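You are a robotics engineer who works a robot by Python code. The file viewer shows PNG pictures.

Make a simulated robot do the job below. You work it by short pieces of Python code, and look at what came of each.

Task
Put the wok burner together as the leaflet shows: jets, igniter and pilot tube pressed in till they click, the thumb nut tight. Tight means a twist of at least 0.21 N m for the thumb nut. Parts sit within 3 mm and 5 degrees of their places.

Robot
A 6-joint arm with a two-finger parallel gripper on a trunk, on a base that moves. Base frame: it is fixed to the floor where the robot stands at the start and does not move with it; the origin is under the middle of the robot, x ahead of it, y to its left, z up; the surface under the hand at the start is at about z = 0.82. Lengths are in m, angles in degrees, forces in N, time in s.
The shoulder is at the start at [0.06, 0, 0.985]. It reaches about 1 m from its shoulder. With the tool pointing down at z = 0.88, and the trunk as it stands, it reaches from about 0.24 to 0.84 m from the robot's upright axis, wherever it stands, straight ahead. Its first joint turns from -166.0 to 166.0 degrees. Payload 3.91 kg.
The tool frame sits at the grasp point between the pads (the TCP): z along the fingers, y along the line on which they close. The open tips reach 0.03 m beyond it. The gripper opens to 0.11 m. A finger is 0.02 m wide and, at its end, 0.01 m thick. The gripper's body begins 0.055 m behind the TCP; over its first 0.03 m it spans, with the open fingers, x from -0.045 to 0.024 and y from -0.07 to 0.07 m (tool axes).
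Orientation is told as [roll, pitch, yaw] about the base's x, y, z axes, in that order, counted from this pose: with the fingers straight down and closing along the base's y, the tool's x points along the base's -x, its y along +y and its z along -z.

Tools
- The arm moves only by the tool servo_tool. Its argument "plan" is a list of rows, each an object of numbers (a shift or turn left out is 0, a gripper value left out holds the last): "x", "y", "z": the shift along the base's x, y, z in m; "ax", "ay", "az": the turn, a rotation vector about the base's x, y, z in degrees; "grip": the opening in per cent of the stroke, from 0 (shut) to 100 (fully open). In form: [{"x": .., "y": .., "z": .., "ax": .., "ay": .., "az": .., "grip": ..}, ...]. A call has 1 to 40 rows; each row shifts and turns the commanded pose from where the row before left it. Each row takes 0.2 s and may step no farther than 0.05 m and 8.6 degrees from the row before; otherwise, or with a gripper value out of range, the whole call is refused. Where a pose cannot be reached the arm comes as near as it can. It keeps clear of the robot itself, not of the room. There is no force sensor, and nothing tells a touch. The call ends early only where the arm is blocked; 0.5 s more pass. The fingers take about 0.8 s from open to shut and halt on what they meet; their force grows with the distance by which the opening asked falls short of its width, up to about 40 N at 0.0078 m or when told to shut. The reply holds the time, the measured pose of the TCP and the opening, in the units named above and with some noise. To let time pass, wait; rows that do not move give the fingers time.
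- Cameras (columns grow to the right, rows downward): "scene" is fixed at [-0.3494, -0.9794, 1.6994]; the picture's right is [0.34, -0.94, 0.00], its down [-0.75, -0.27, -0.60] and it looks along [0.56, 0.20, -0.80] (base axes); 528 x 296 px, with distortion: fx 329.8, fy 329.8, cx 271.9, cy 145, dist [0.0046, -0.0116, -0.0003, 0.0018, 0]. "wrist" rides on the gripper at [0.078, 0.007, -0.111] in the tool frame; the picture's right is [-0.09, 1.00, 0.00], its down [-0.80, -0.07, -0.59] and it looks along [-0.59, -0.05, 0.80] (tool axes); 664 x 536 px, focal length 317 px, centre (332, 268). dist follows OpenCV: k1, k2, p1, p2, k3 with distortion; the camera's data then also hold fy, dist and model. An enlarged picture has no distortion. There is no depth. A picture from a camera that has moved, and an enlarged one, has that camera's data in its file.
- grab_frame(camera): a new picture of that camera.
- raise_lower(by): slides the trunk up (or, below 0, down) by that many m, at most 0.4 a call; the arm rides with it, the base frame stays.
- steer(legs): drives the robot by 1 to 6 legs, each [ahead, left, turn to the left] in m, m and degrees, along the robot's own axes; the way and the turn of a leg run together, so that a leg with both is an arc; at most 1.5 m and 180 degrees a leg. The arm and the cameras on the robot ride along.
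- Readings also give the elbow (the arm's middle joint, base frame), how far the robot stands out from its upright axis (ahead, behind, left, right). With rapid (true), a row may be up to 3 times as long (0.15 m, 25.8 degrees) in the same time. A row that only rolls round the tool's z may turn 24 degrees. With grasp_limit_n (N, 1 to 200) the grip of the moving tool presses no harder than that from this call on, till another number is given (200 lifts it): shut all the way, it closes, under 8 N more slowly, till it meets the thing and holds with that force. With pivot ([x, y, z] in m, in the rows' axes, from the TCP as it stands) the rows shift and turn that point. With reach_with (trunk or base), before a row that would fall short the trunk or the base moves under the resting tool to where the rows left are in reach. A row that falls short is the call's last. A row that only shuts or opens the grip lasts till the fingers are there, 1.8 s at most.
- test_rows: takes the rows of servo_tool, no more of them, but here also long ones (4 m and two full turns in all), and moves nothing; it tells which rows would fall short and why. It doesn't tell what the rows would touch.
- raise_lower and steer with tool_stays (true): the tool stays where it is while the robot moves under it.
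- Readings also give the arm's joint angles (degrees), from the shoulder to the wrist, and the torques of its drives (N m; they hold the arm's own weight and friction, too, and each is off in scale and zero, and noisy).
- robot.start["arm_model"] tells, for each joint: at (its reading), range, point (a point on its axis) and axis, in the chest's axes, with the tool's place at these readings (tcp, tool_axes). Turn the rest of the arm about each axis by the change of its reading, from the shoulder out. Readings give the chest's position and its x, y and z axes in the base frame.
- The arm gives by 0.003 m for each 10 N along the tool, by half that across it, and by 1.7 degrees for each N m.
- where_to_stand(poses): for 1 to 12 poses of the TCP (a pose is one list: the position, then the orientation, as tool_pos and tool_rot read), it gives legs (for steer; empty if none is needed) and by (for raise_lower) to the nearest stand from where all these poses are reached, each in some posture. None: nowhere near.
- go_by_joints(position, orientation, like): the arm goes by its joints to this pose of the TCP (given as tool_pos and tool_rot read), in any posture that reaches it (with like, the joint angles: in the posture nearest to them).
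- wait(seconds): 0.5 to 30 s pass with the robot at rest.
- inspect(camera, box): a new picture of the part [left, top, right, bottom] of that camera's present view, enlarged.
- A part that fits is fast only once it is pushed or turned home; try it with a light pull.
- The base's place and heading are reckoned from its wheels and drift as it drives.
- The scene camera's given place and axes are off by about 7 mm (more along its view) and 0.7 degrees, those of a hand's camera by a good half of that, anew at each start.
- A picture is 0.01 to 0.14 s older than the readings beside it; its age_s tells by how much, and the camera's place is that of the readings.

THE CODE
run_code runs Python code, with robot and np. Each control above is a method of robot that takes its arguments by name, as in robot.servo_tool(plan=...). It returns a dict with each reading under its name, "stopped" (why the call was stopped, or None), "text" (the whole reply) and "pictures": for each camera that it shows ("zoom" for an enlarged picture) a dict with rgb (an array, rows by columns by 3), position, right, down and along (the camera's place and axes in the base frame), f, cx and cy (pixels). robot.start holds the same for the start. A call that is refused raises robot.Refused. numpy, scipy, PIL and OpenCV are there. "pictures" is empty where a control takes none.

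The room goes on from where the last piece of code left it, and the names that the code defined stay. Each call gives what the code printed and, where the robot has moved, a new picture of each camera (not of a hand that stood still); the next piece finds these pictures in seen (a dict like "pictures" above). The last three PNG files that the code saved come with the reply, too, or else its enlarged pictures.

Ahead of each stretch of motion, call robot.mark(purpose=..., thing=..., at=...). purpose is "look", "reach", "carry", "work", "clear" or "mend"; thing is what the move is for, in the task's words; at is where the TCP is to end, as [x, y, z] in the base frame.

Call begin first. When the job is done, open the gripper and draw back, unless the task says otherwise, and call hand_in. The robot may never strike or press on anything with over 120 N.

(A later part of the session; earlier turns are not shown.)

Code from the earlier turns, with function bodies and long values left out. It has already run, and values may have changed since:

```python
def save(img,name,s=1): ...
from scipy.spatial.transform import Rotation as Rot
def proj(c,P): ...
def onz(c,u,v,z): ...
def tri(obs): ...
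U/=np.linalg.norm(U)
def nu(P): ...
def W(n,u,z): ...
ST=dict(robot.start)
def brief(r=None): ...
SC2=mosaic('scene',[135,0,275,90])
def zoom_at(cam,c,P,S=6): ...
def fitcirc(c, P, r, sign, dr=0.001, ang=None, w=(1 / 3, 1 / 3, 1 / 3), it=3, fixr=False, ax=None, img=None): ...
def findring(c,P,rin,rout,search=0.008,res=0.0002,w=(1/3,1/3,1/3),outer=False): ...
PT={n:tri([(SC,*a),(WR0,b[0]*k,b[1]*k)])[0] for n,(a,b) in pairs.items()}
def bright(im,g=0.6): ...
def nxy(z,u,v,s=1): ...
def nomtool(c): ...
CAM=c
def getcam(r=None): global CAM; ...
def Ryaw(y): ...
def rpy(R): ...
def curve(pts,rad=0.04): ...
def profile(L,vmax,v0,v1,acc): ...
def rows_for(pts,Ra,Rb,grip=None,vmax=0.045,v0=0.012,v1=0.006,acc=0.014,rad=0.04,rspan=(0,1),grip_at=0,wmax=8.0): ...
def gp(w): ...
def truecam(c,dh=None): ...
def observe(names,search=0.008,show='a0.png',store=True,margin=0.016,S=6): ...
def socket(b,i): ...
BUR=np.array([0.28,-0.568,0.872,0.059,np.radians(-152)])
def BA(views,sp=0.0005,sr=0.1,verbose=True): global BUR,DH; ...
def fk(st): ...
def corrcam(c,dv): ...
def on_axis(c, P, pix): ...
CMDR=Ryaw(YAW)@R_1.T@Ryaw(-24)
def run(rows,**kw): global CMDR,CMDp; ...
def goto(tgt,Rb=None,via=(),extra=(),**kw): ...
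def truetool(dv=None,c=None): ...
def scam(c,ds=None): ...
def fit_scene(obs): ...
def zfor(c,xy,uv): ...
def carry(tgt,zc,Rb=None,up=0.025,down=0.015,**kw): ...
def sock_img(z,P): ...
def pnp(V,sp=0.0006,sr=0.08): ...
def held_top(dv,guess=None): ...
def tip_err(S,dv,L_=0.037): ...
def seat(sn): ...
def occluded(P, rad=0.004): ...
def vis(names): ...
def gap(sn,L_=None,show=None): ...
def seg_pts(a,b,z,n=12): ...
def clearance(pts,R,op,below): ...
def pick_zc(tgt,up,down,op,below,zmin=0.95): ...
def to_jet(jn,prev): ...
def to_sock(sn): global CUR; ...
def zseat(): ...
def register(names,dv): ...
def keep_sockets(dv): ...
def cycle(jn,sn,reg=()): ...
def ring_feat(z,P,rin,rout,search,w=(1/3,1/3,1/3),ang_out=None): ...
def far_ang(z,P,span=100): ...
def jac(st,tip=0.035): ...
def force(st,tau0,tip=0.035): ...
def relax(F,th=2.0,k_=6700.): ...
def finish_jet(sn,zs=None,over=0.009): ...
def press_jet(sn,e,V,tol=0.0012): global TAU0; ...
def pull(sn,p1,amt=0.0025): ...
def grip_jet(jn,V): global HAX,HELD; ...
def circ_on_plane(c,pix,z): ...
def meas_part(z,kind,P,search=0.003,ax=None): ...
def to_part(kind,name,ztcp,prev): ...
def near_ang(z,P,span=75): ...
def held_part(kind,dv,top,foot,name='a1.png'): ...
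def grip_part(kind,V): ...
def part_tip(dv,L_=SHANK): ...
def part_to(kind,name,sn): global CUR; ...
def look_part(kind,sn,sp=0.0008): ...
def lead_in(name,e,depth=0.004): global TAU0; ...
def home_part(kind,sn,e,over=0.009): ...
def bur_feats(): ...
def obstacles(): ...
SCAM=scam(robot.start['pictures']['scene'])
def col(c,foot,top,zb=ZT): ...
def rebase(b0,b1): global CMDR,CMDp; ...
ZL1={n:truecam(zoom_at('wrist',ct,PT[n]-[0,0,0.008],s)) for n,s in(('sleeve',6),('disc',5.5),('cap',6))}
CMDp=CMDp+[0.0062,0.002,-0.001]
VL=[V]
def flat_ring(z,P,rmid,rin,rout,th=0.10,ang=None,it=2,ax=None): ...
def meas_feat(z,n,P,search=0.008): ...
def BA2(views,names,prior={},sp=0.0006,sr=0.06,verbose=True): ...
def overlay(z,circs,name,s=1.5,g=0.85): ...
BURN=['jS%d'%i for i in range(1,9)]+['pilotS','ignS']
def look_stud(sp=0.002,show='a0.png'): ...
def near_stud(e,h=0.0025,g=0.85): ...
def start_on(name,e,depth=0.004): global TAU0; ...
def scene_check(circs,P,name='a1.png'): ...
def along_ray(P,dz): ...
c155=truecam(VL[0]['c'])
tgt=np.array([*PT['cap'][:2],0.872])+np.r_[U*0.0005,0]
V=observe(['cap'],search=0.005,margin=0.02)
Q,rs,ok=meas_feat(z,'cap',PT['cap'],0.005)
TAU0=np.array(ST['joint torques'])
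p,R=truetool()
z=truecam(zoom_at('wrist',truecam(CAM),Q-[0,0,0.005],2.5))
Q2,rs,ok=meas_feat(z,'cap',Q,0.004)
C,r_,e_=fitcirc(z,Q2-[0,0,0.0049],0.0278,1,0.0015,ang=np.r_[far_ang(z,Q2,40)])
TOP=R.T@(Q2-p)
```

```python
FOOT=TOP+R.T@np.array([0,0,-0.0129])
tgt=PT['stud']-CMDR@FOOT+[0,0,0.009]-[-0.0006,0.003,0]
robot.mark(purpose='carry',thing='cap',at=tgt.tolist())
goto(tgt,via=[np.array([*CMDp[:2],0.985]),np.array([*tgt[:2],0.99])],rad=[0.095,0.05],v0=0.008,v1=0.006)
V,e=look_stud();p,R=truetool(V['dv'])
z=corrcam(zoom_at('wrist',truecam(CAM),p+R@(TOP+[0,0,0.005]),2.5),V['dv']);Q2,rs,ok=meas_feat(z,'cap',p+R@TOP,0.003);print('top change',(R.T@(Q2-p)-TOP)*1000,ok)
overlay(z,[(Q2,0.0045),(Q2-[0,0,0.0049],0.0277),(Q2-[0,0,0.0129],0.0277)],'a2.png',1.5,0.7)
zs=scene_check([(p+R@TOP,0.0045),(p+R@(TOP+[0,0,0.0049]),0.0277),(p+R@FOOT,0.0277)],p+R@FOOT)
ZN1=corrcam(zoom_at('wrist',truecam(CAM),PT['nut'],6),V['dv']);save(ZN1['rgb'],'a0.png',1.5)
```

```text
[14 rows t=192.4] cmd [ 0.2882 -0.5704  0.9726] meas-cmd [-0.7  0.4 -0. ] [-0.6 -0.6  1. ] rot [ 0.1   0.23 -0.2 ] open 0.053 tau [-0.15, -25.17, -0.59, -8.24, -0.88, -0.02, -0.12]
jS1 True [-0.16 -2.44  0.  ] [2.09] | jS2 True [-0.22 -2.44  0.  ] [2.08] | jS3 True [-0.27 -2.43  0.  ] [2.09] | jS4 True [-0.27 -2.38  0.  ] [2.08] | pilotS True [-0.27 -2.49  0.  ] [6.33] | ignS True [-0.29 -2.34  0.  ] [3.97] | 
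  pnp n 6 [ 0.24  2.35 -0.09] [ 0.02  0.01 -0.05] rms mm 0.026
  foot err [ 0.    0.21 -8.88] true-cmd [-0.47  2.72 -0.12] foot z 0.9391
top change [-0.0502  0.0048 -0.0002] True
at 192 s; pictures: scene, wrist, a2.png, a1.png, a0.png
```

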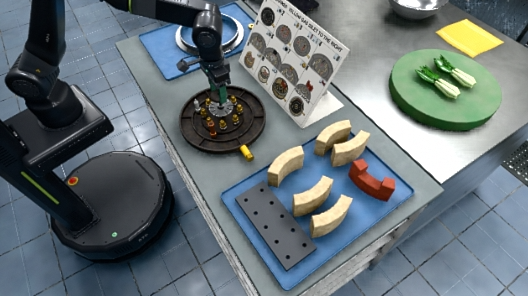

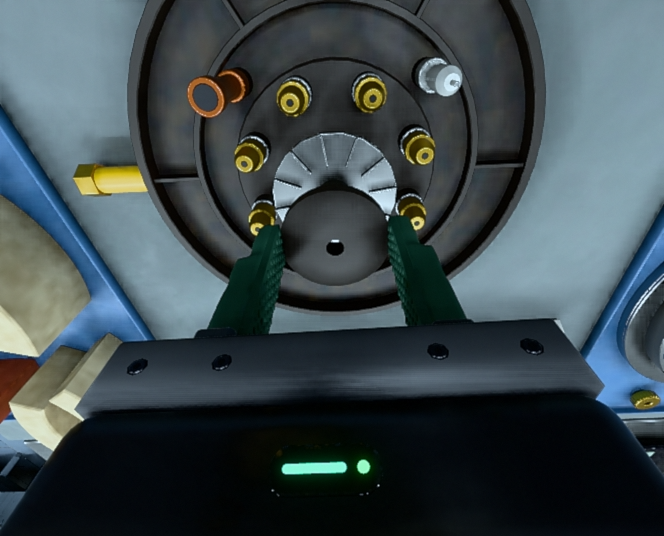

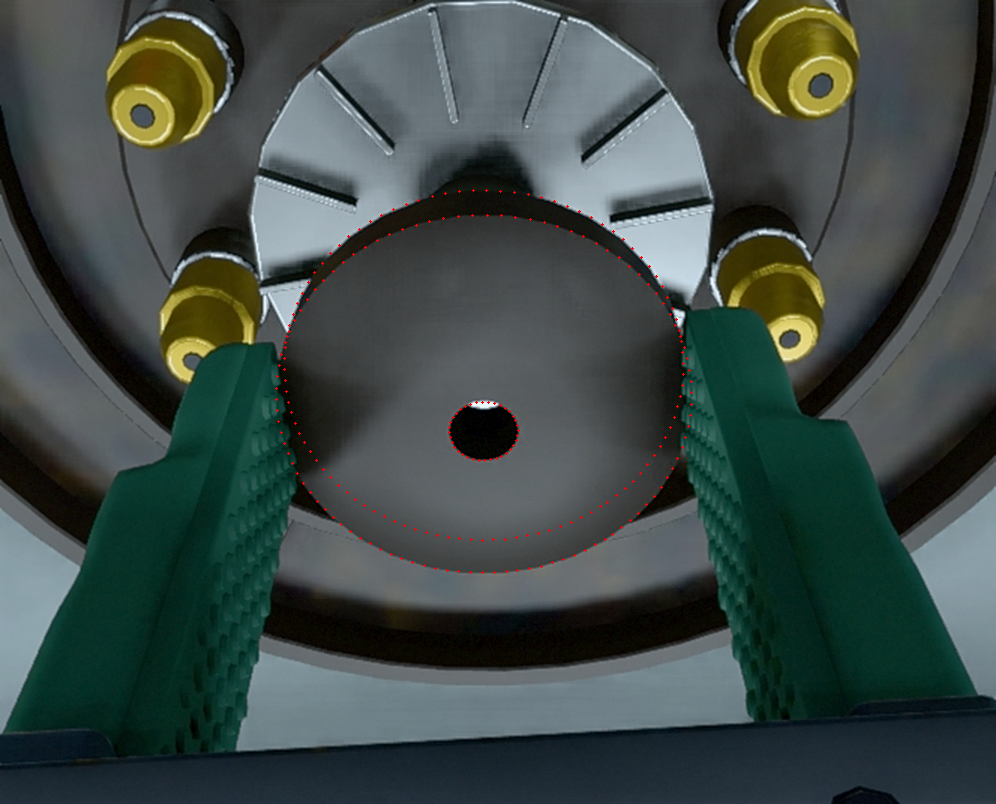

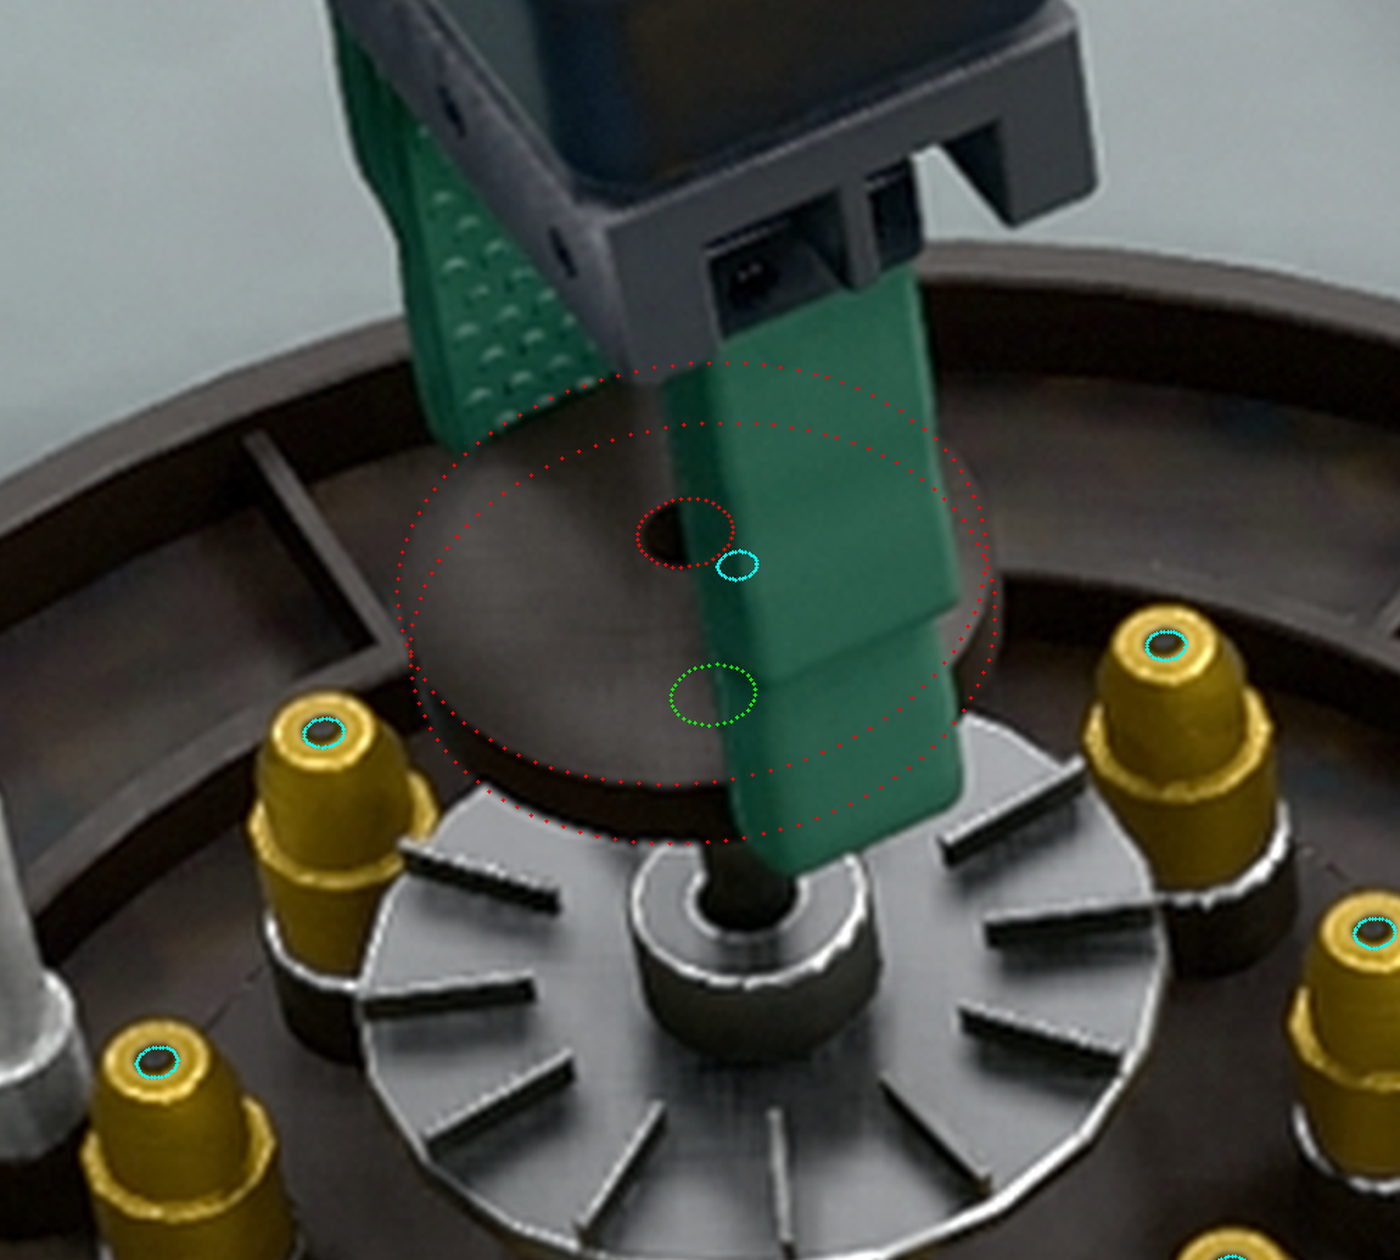

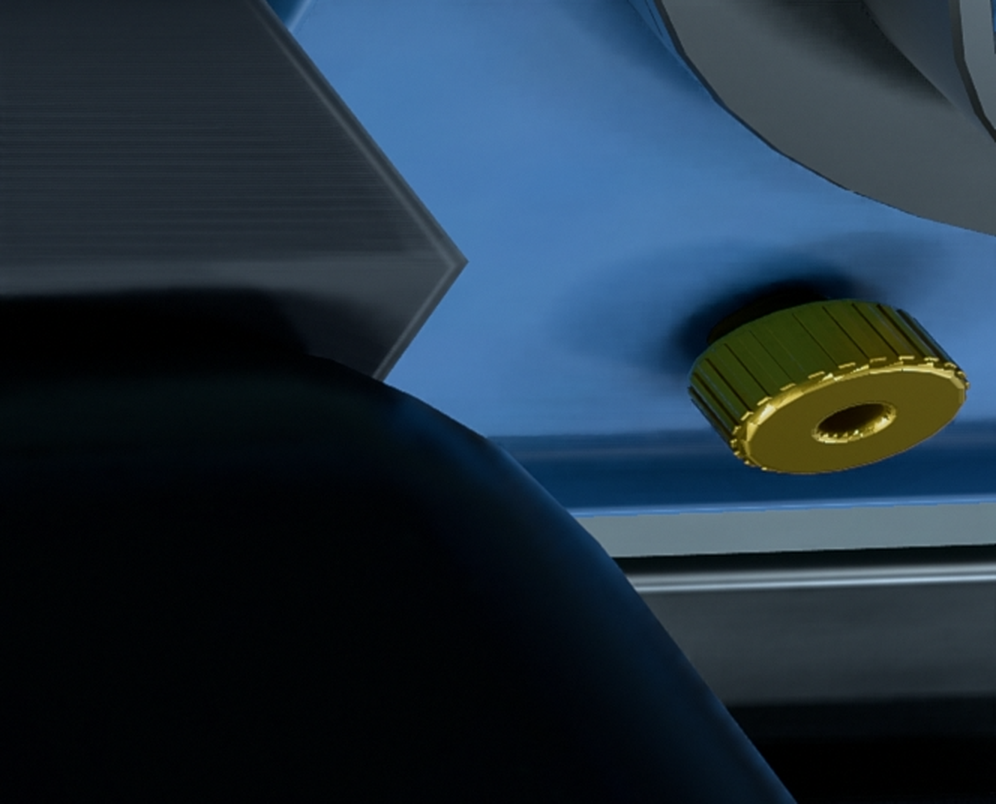

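```python
dlt=along_ray(TOP,0.0005)-TOP;TOP=TOP+dlt;FOOT=FOOT+dlt;e=PT['stud']-(p+R@FOOT);print(e*1000)
robot.mark(purpose='carry',thing='cap',at=[*BUR[:2],0.9022+FOOT[2]])
D=e[2]+0.0025;run([dict(x=float(e[0]*0.85),y=float(e[1]*0.85),z=float(D*0.6)),dict(z=float(D*0.4))]);V,e=look_stud()
if np.hypot(e[0],e[1])<0.0016:
    F=start_on('cap',e,0.0045);V,e=look_stud()
    if abs(F[2])<3 and e[2]>0.0025:
        p,R=truetool(V['dv']);D=0.9022-(p+R@FOOT)[2]-0.0012
        goto(CMDp+[e[0]*0.5,e[1]*0.5,D],vmax=0.01,v0=0.006,v1=0.003,acc=0.004);V,e=look_stud();print(force(ST,TAU0+[0,-0.2,0,0.5,0,0,0],0.03))
```

```text
[-0.2315  0.4235 -8.3776]
[2 rows t=193.1] cmd [ 0.288  -0.57    0.9667] meas-cmd [-0.2  0.   0.2] [-0.8  0.3  0.8] rot [ 0.25  0.35 -0.27] open 0.053 tau [-0.04, -25.54, -0.75, -8.64, -0.89, -0.1, -0.08]
jS1 True [ 0.1  -2.47  0.  ] [2.08] | jS2 True [ 0.12 -2.62  0.  ] [2.08] | jS3 True [ 0.03 -2.74  0.  ] [2.08] | jS4 True [-0.11 -2.76  0.  ] [2.08] | pilotS True [ 0.15 -2.61  0.  ] [6.31] | ignS True [ 0.01 -2.77  0.  ] [3.96] | 
  pnp n 6 [-0.12  2.74  0.46] [-0.02 -0.01  0.  ] rms mm 0.029
  foot err [-0.11 -0.06 -3.27] true-cmd [-0.33  2.77  0.65] foot z 0.9335
[3 rows t=194.1] cmd [ 0.2879 -0.5701  0.959 ] meas-cmd [-0.1  0.8  0.1] [-0.2  0.8  0.4] rot [ 0.14  0.35 -0.19] open 0.053 tau [-0.11, -24.86, -0.4, -8.33, -0.83, -0.05, -0.12]
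  F [0.3 0.4 1. ]
jS1 True [ 0.19 -2.33  0.  ] [2.09] | jS2 True [ 0.13 -2.33  0.  ] [2.09] | jS3 True [ 0.06 -2.31  0.  ] [2.09] | jS4 True [ 0.03 -2.25  0.  ] [2.09] | pilotS True [ 0.1  -2.46  0.  ] [6.33] | ignS True [ 0.06 -2.21  0.  ] [3.98] | 
  pnp n 6 [-0.15  2.26 -0.07] [-0.   -0.02 -0.07] rms mm 0.028
  foot err [-0.06 -0.28  5.16] true-cmd [-0.29  3.11 -0.01] foot z 0.925
[4 rows t=195.1] cmd [ 0.2878 -0.5702  0.9349] meas-cmd [-0.1  0.7  3. ] [-1.5 -0.6  3.5] rot [ 0.03  0.27 -0.25] open 0.053 tau [0.32, -21.71, -0.83, -6.8, -0.48, -0.27, -0.2]
jS1 True [ 0.43 -3.02  0.  ] [2.09] | jS2 True [ 0.41 -2.95  0.  ] [2.1] | jS3 True [ 0.39 -2.93  0.  ] [2.09] | jS4 True [ 0.4  -2.92  0.  ] [2.09] | pilotS True [ 0.31 -3.03  0.  ] [6.33] | ignS True [ 0.42 -2.83  0.  ] [3.98] | 
  pnp n 6 [-0.38  2.88 -0.2 ] [ 0.02 -0.01 -0.02] rms mm 0.028
  foot err [ 0.14 -0.58 26.41] true-cmd [-0.49  3.6   2.77] foot z 0.9038
[0.1943 1.4315 6.5433]
at 195 s; pictures: scene, wrist, a0.png
```

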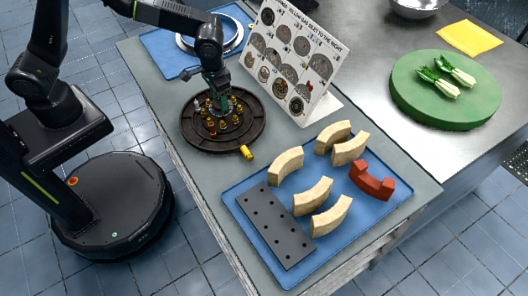

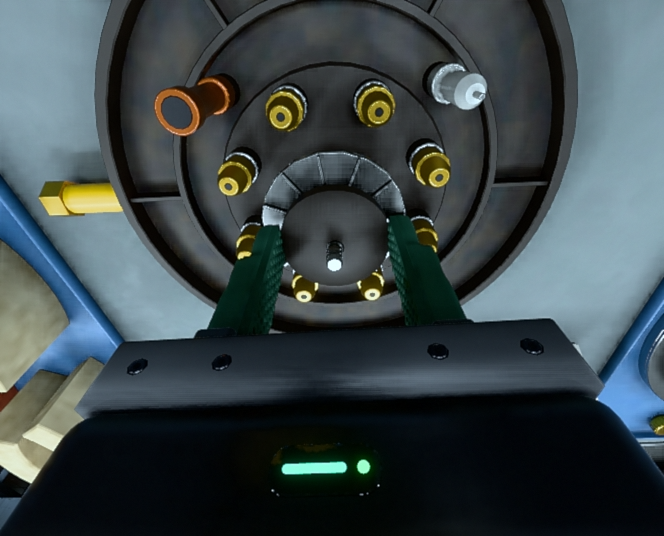

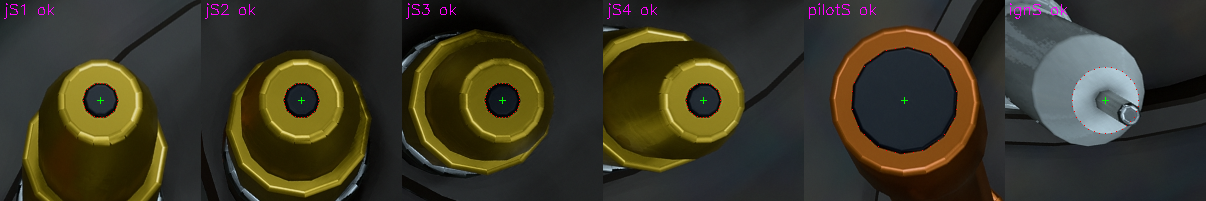

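```python
ZS_N=scam(zoom_at('scene',SCAM,PT['nut']));save(ZS_N['rgb'],'a0.png',2.5)
P,e_=tri([(ZN1,853/1.5,422/1.5),(scam(SC2),1120/1.6,246/1.6)]);print(P,nu(P),e_)
for zz in(0.838,0.840,0.842,0.844): print(zz,nu(onz(ZN1,853/1.5,422/1.5,zz)),nu(onz(scam(SC2),1120/1.6,246/1.6,zz)))
Pn=onz(ZN1,853/1.5,422/1.5,0.842)
print('head',on_axis(ZN1,Pn,np.array([(731,445),(760,405),(830,373),(900,360),(955,366),(969,387),(940,425),(880,458),(800,474),(750,465)])/1.5),on_axis(ZN1,Pn,np.array([(688,385),(705,352),(760,320),(830,300),(880,303),(912,318)])/1.5))
print(ST['robot x, y, heading'],ST['chest position'])
def Rtilt(yaw,tilt):
    # fingers lean away from the robot by tilt (about the closing line)
    Ry=Ryaw(yaw);return Rot.from_rotvec(-Ry[:,1]*np.radians(tilt)).as_matrix()@Ry
print(Rtilt(-37,10)[:,2])
for tl in(0,6,9,12,15,18):
    Rb=Rtilt(-37,tl);T=np.array([*Pn[:2],0.835])-Rb@np.array([0,0,0.024])
    rv=Rot.from_matrix(Rb@CMDR.T).as_rotvec(degrees=True);d=T-CMDp
    print(tl,robot.test_rows(plan=[dict(z=0.06),dict(x=d[0]-0.1,y=d[1],ax=rv[0],ay=rv[1],az=rv[2]),dict(x=0.1,z=d[2]-0.06)])['text'])
```

```text
[ 0.8125 -0.4662  0.8389] [0.9292 0.1195 0.8389] [0.00011799310229224398, 0.00011799310229255873]
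0.838 [0.9306 0.1206 0.838 ] [0.9298 0.1208 0.838 ]
0.84 [0.927  0.1175 0.84  ] [0.9284 0.1182 0.84  ]
0.842 [0.9234 0.1143 0.842 ] [0.9269 0.1156 0.842 ]
0.844 [0.9199 0.1111 0.844 ] [0.9255 0.113  0.844 ]
head (array([0.8413, 0.0152]), np.float64(0.4805720328394346)) (array([0.8315, 0.015 ]), np.float64(0.4640269610985369))
[0.0794, 0.0263, -24.3] [0.0804, 0.0264, 0.9855]
[ 0.1387 -0.1045 -0.9848]
0 would fall short: row 3 (row 3: joint 3 at its end (1 is at the shoulder); short by 0.079 m and 0.0 degrees; no clear posture reaches the last pose from here; it does with the base 0.1 m ahead and 0.0 to the left; it does with the tool turned by [-18.0, -24.0, 0.0] degrees about the base axes; with reach_with the robot looks for a place from which the rows are in reach)
6 would fall short: row 3 (row 3: joint 3 at its end (1 is at the shoulder); short by 0.02 m and 0.0 degrees; no clear posture reaches the last pose from here; it does with the base 0.1 m ahead and 0.0 to the left; it does with the tool turned by [4.0, -30.0, 2.0] degrees about the base axes; with reach_with the robot looks for a place from which the rows are in reach)
9 every row is in reach
12 every row is in reach
15 every row is in reach
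18 every row is in reach
at 195 s; pictures: scene, wrist, a0.png
```

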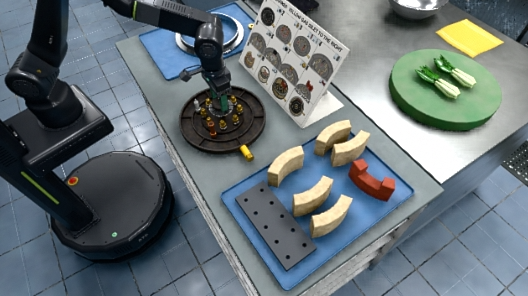

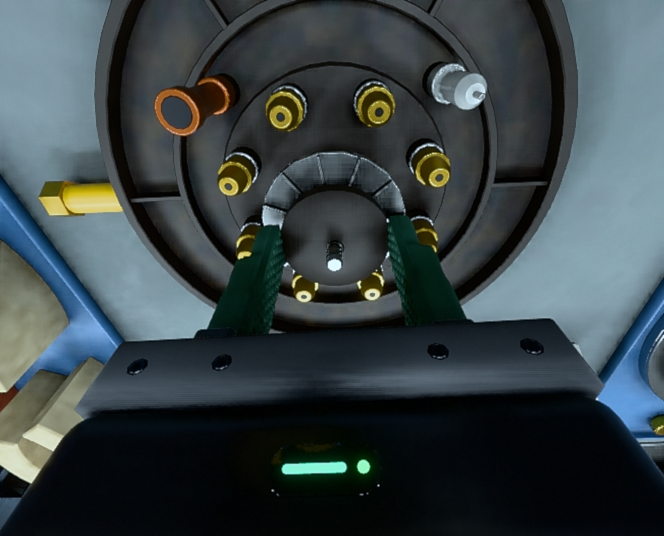

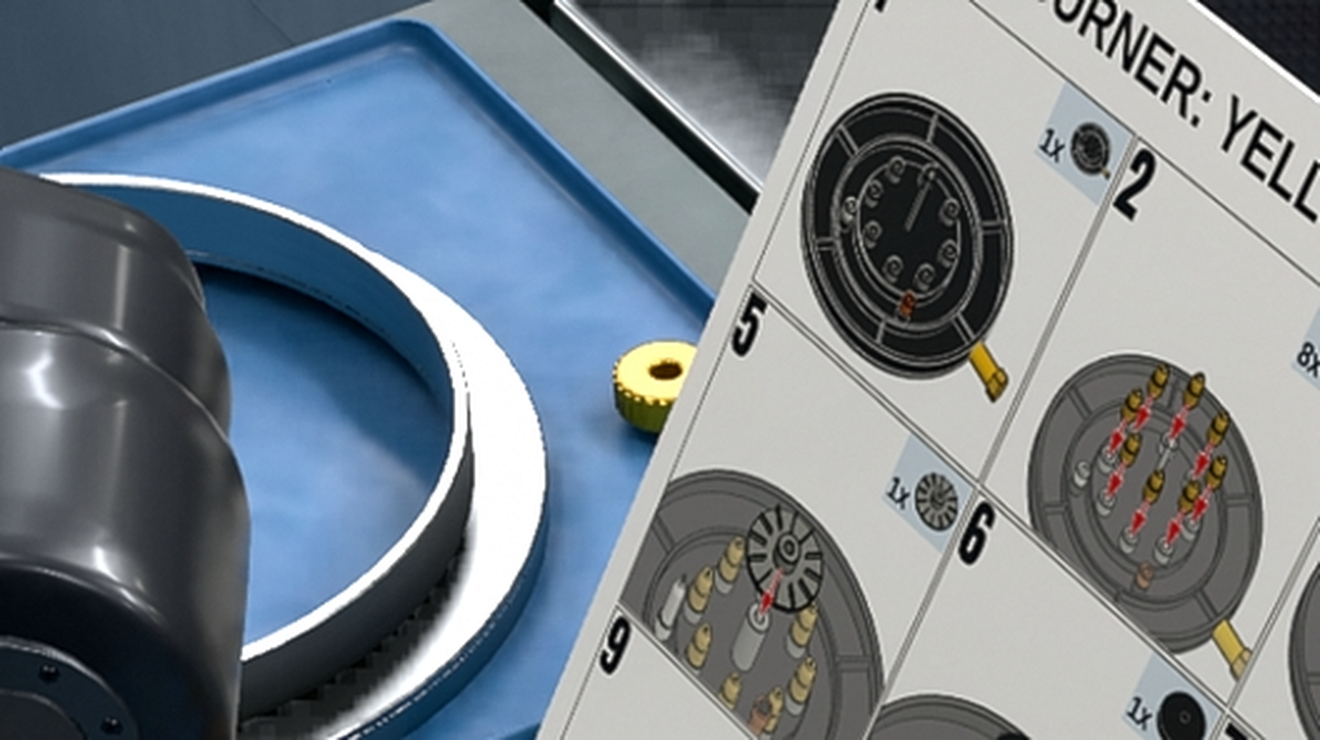

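```python
PT['nut']=P-[0,0.0015,0];TILT=13
robot.mark(purpose='clear',thing='cap',at=(CMDp+[0,0,0.045]).tolist())
run([dict(z=0.002,grip=gp(0.066)),dict()])
Rb=Rtilt(-37,TILT);tgt=PT['nut']+[0,0,-0.005]-Rb@np.array([0,0,0.024+0.028])
via=[np.array([*CMDp[:2],0.995]),W(0.70,0.07,0.97),tgt+W(-0.012,0,0.05)]
rows=rows_for([CMDp,*via,tgt],CMDR,Rb,grip=gp(0.048),grip_at=0.2,rad=[0.028,0.12,0.04],v0=0.015,v1=0.005,rspan=(0.25,0.8))
t_=robot.test_rows(plan=rows)['text'];print(t_)
if t_.startswith('every'):
    robot.mark(purpose='reach',thing='thumb nut',at=tgt.tolist())
    run(rows);brief()
    ZN2=truecam(zoom_at('wrist',truecam(CAM),PT['nut']-[0,0,0.005],4));save(bright(ZN2['rgb'],0.8),'a1.png',2)
```

```text
[2 rows t=196.1] cmd [ 0.2878 -0.5702  0.9369] meas-cmd [-0.6  0.3  1.2] [-0.8 -0.6  0.7] rot [ 0.1   0.24 -0.2 ] open 0.0661 tau [0.22, -24.23, -0.17, -7.41, -0.68, -0.03, -0.08]
every row is in reach
[18 rows t=200.2] cmd [ 0.8032 -0.4607  0.8846] meas-cmd [-0.9  1.3 -1. ] [-2.1  1.6 -1.3] rot [ 0.3   0.39 -0.19] open 0.0479 tau [0.11, -33.21, -0.29, -8.69, -0.81, -0.31, -0.12]
t 200.2 pos [0.8011, -0.4591, 0.8833] rot [0.0, -12.5, -37.4] open 0.0479 stop None
  q [5.3, 75.4, 0.0, 15.9, -1.7, 76.3, 7.8] tau [0.11, -33.21, -0.29, -8.69, -0.81, -0.31, -0.12] base [0.0794, 0.0263, -24.3] chest [0.081, 0.0261, 0.9835]
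at 200 s; pictures: scene, wrist, a1.png
```

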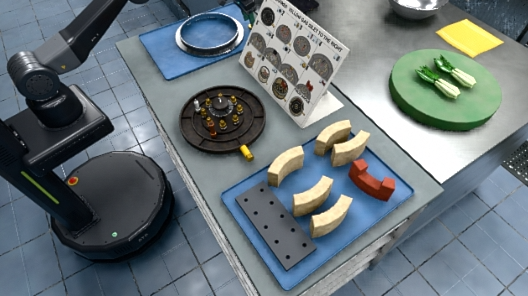

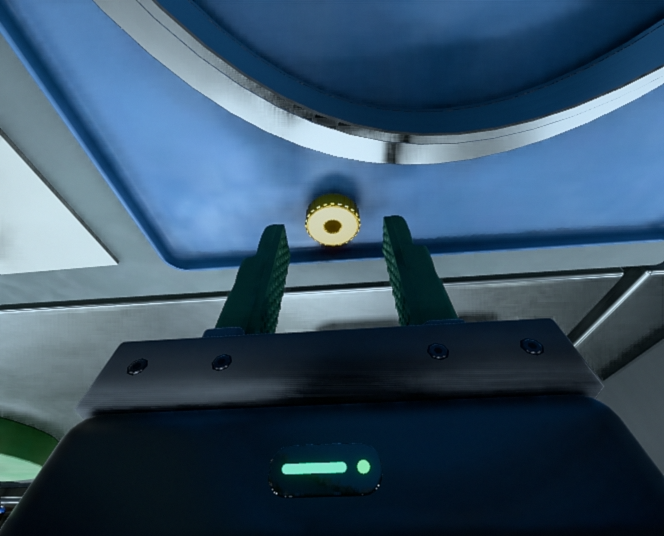

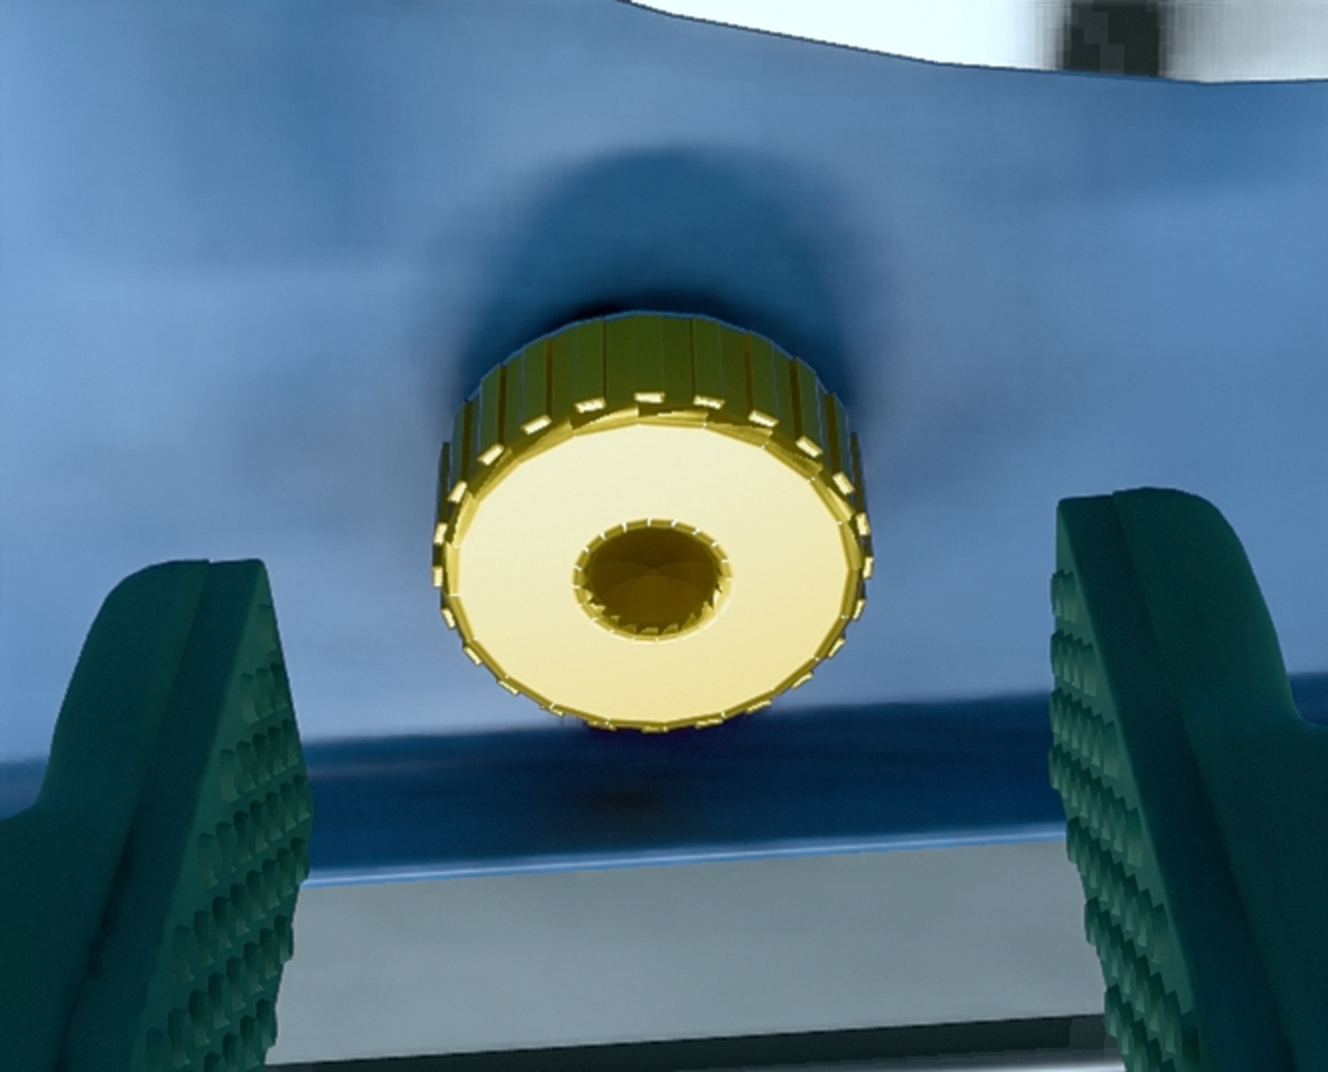

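```python
def meas_nut(z,P,search=0.005,ax=None):
    Q,s=findring(z,P,0.0048,0.010,search=search,w=(0.2,0.3,0.5));return flat_ring(z,Q,0.0095,0.0056,0.0138,th=0.08,ax=ax)
Pn=PT['nut'].copy();Pn[2]=0.8385
Q,r1,r2,e_=meas_nut(ZN2,Pn);print(Q,r1,r2,e_)
print('head bottom',on_axis(ZN2,Q,np.array([(443,443),(463,403),(500,365),(548,337),(605,316),(650,311),(693,318),(750,335),(797,360),(832,393),(857,435)])/2))
Q1=onz(ZN1,853/1.5,422/1.5,0.8385);print('collar foot',on_axis(ZN1,Q1,np.array([(707,338),(725,318),(760,300),(800,292)])/1.5))
p,R=truetool();print(R.T@(Q-[0,0,0.005]-p)*1000)
d=(Q-[0,0,0.005])-(p+R@np.array([0,0,0.026]));print(d*1000)
TAU0=np.array(ST['joint torques']);tgt=CMDp+d
robot.mark(purpose='reach',thing='thumb nut',at=tgt.tolist())
goto(tgt,via=[tgt-R[:,2]*0.016],rad=0.006,vmax=0.012,v0=0.008,v1=0.004,acc=0.004,grip=gp(0.042))
p,R=truetool();z=truecam(zoom_at('wrist',truecam(CAM),Q-[0,0,0.005],4));Q2,r1,r2,e_=meas_nut(z,Q);print(Q2,r1,r2,e_,R.T@(Q2-[0,0,0.005]-p)*1000,force(ST,TAU0,0.03))
overlay(z,[(Q2,r1),(Q2,r2)],'a1.png',1.5)
```

```text
[ 0.8121 -0.4685  0.8385] 0.005681286148847935 0.013516025708352569 4.412349133875752e-05
head bottom (array([0.8288, 0.0155]), np.float64(0.24195364441413625))
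collar foot (array([0.8225, 0.0088]), np.float64(0.31298925846002035))
[-2.1299 -1.4197 51.7401]
[  5.2415  -5.7577 -24.6674]
[4 rows t=201.3] cmd [ 0.8084 -0.4665  0.8599] meas-cmd [0.2 1.2 1. ] [-1.4  1.2  0.1] rot [-0.09  0.26 -0.15] open 0.042 tau [-0.17, -34.22, -0.63, -8.96, -0.77, -0.3, -0.12]
[ 0.8127 -0.4678  0.8385] 0.005706065020033916 0.013538550224805507 6.292122277064532e-05 [ 1.4506  0.4484 27.7515] [ 0.0691 -0.555  -1.1098]
at 201 s; pictures: scene, wrist, a1.png
```

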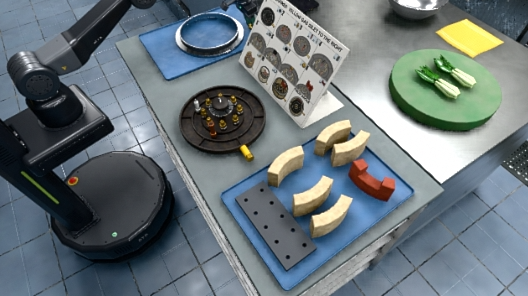

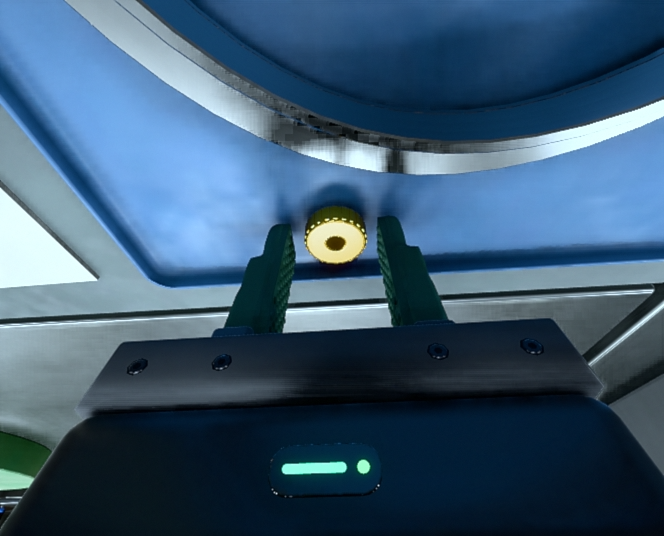

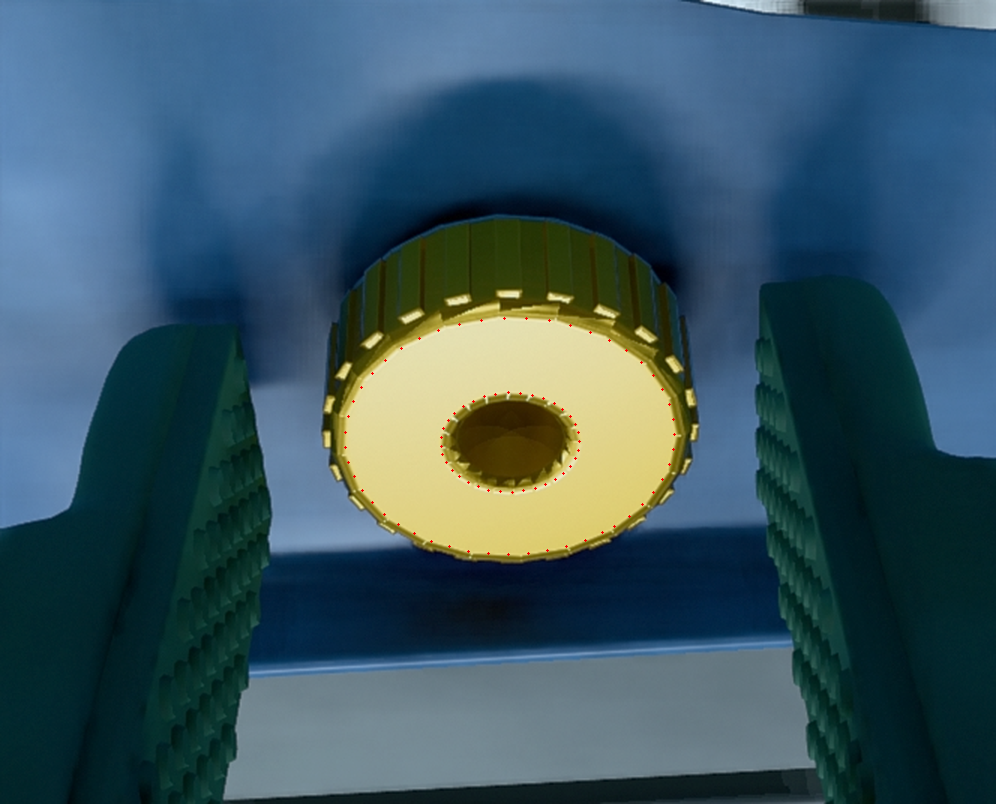

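```python
Qn=onz(z,*proj(z,Q2),0.8393);d=(Qn-[0,0,0.005])-(p+R@np.array([0,0,0.0257]));print(d*1000)
run([dict(x=float(d[0]),y=float(d[1]),z=float(d[2])),dict(grip=0)]);print(force(ST,TAU0,0.03))
p,R=truetool();z=truecam(zoom_at('wrist',truecam(CAM),Qn-[0,0,0.005],4));Q2,r1,r2,e_=meas_nut(z,Qn,0.003)
TOP=R.T@(Q2-p);NAX=R.T@np.array([0,0,-1.]);FOOT=TOP+NAX*0.016;print(TOP*1000,FOOT*1000,r1,r2,e_,NAX,p,ST['tool_pos'])
overlay(z,[(Q2,r1),(Q2,r2),(Q2-[0,0,0.01],0.0155)],'a1.png',1.5)
```

```text
[-1.0947  1.4397 -1.5246]
[2 rows t=202.3] cmd [ 0.8073 -0.465   0.8584] meas-cmd [-0.4  1.7  0.1] [-0.2  2.1  0. ] rot [ 0.07  0.17 -0.23] open 0.0285 tau [0.19, -34.24, -0.55, -8.97, -0.8, -0.28, -0.11]
[ 0.284  -0.3314 -1.1012]
[-1.688   0.0696 20.0757] [ 1.8627  0.0815 35.6768] 0.005701685321910312 0.013388939741399165 6.092551084155122e-05 [0.2219 0.0007 0.9751] [ 0.8069 -0.4633  0.8585] [0.8071, -0.4629, 0.8584]
at 202 s; pictures: scene, wrist, a1.png
```

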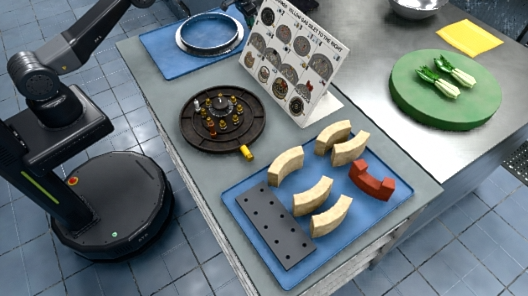

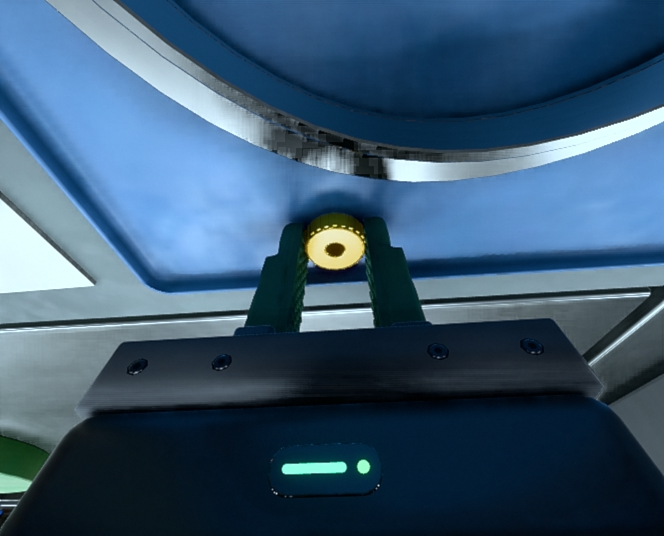

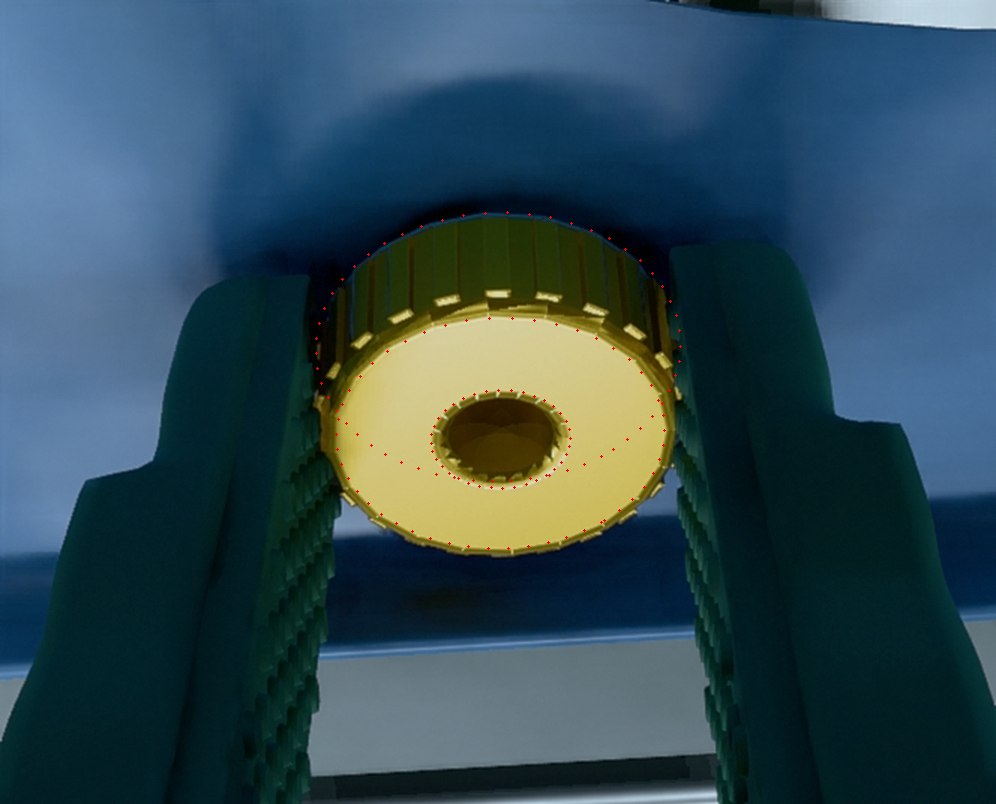

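```python
def Rz(a): return Rot.from_euler('z',a,degrees=True).as_matrix()
Rb=Rz(112)@CMDR;tgt=PT['stud']-Rb@FOOT+[0,0,0.009]-[-0.0004,0.003,0]
via=[CMDp+W(-0.012,0,0.075),W(0.70,0.06,0.99),tgt+[0,0,0.02]]
rows=rows_for([CMDp,*via,tgt],CMDR,Rb,rad=[0.045,0.12,0.04],v0=0.01,v1=0.005,rspan=(0.15,0.97))
t_=robot.test_rows(plan=rows)['text'];print(len(rows),t_)
if t_.startswith('every'):
    robot.mark(purpose='carry',thing='thumb nut',at=tgt.tolist())
    run(rows);brief();BURN_VIS=BURN
    V,e=look_stud();p,R=truetool(V['dv'])
    z=corrcam(zoom_at('wrist',truecam(CAM),p+R@(TOP+NAX*0.008),4),V['dv']);Q2,r1,r2,e_=meas_nut(z,p+R@TOP,0.002);print('top change',(R.T@(Q2-p)-TOP)*1000,r1,r2,e_,R@NAX)
    overlay(z,[(Q2,r1),(Q2,r2),(Q2-[0,0,0.01],0.0155),(PT['stud'],0.004,(0,255,0))],'a2.png',1.5)
    zs=scene_check([(p+R@TOP,0.0057),(p+R@TOP,0.0135),(p+R@FOOT,0.0088)],p+R@FOOT)
```

```text
22 every row is in reach
[22 rows t=207.2] cmd [ 0.2871 -0.5769  0.9744] meas-cmd [-2.3  0.3  0.8] [-2.2 -1.5  0.6] rot [-0.24  0.29 -0.18] open 0.0285 tau [0.54, -26.15, -0.66, -8.44, -0.6, 0.1, -0.11]
t 207.2 pos [0.2849, -0.5784, 0.975] rot [0.0, -12.7, 74.7] open 0.0285 stop None
  q [47.2, 49.1, 0.0, 52.2, 6.9, 89.2, -147.0] tau [0.54, -26.15, -0.66, -8.44, -0.6, 0.1, -0.11] base [0.0794, 0.0263, -24.3] chest [0.0802, 0.0265, 0.9848]
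jS1 True [-0.99 -0.66  0.  ] [2.08] | jS2 True [-1.04 -0.72  0.  ] [2.08] | jS3 True [-1.14 -0.75  0.  ] [2.08] | jS4 False [0.89 4.88 0.  ] [6.51] | jS6 True [-1.29 -0.6   0.  ] [2.09] | jS7 True [-1.16 -0.54  0.  ] [2.09] | jS8 True [-1.02 -0.55  0.  ] [2.11] | pilotS True [-1.04 -0.63  0.  ] [6.32] | 
  pnp n 7 [1.   0.44 0.32] [ 0.01 -0.05 -0.05] rms mm 0.028
  foot err [  0.98   2.45 -10.04] true-cmd [-1.26  0.7   1.07] foot z 0.9402
top change [-0.2029  0.0675  0.046 ] 0.0059496939527182114 0.013091893321259986 8.59469059678571e-05 [-0.0041 -0.0008 -1.    ]
at 207 s; pictures: scene, wrist, a0.png, a2.png, a1.png
```

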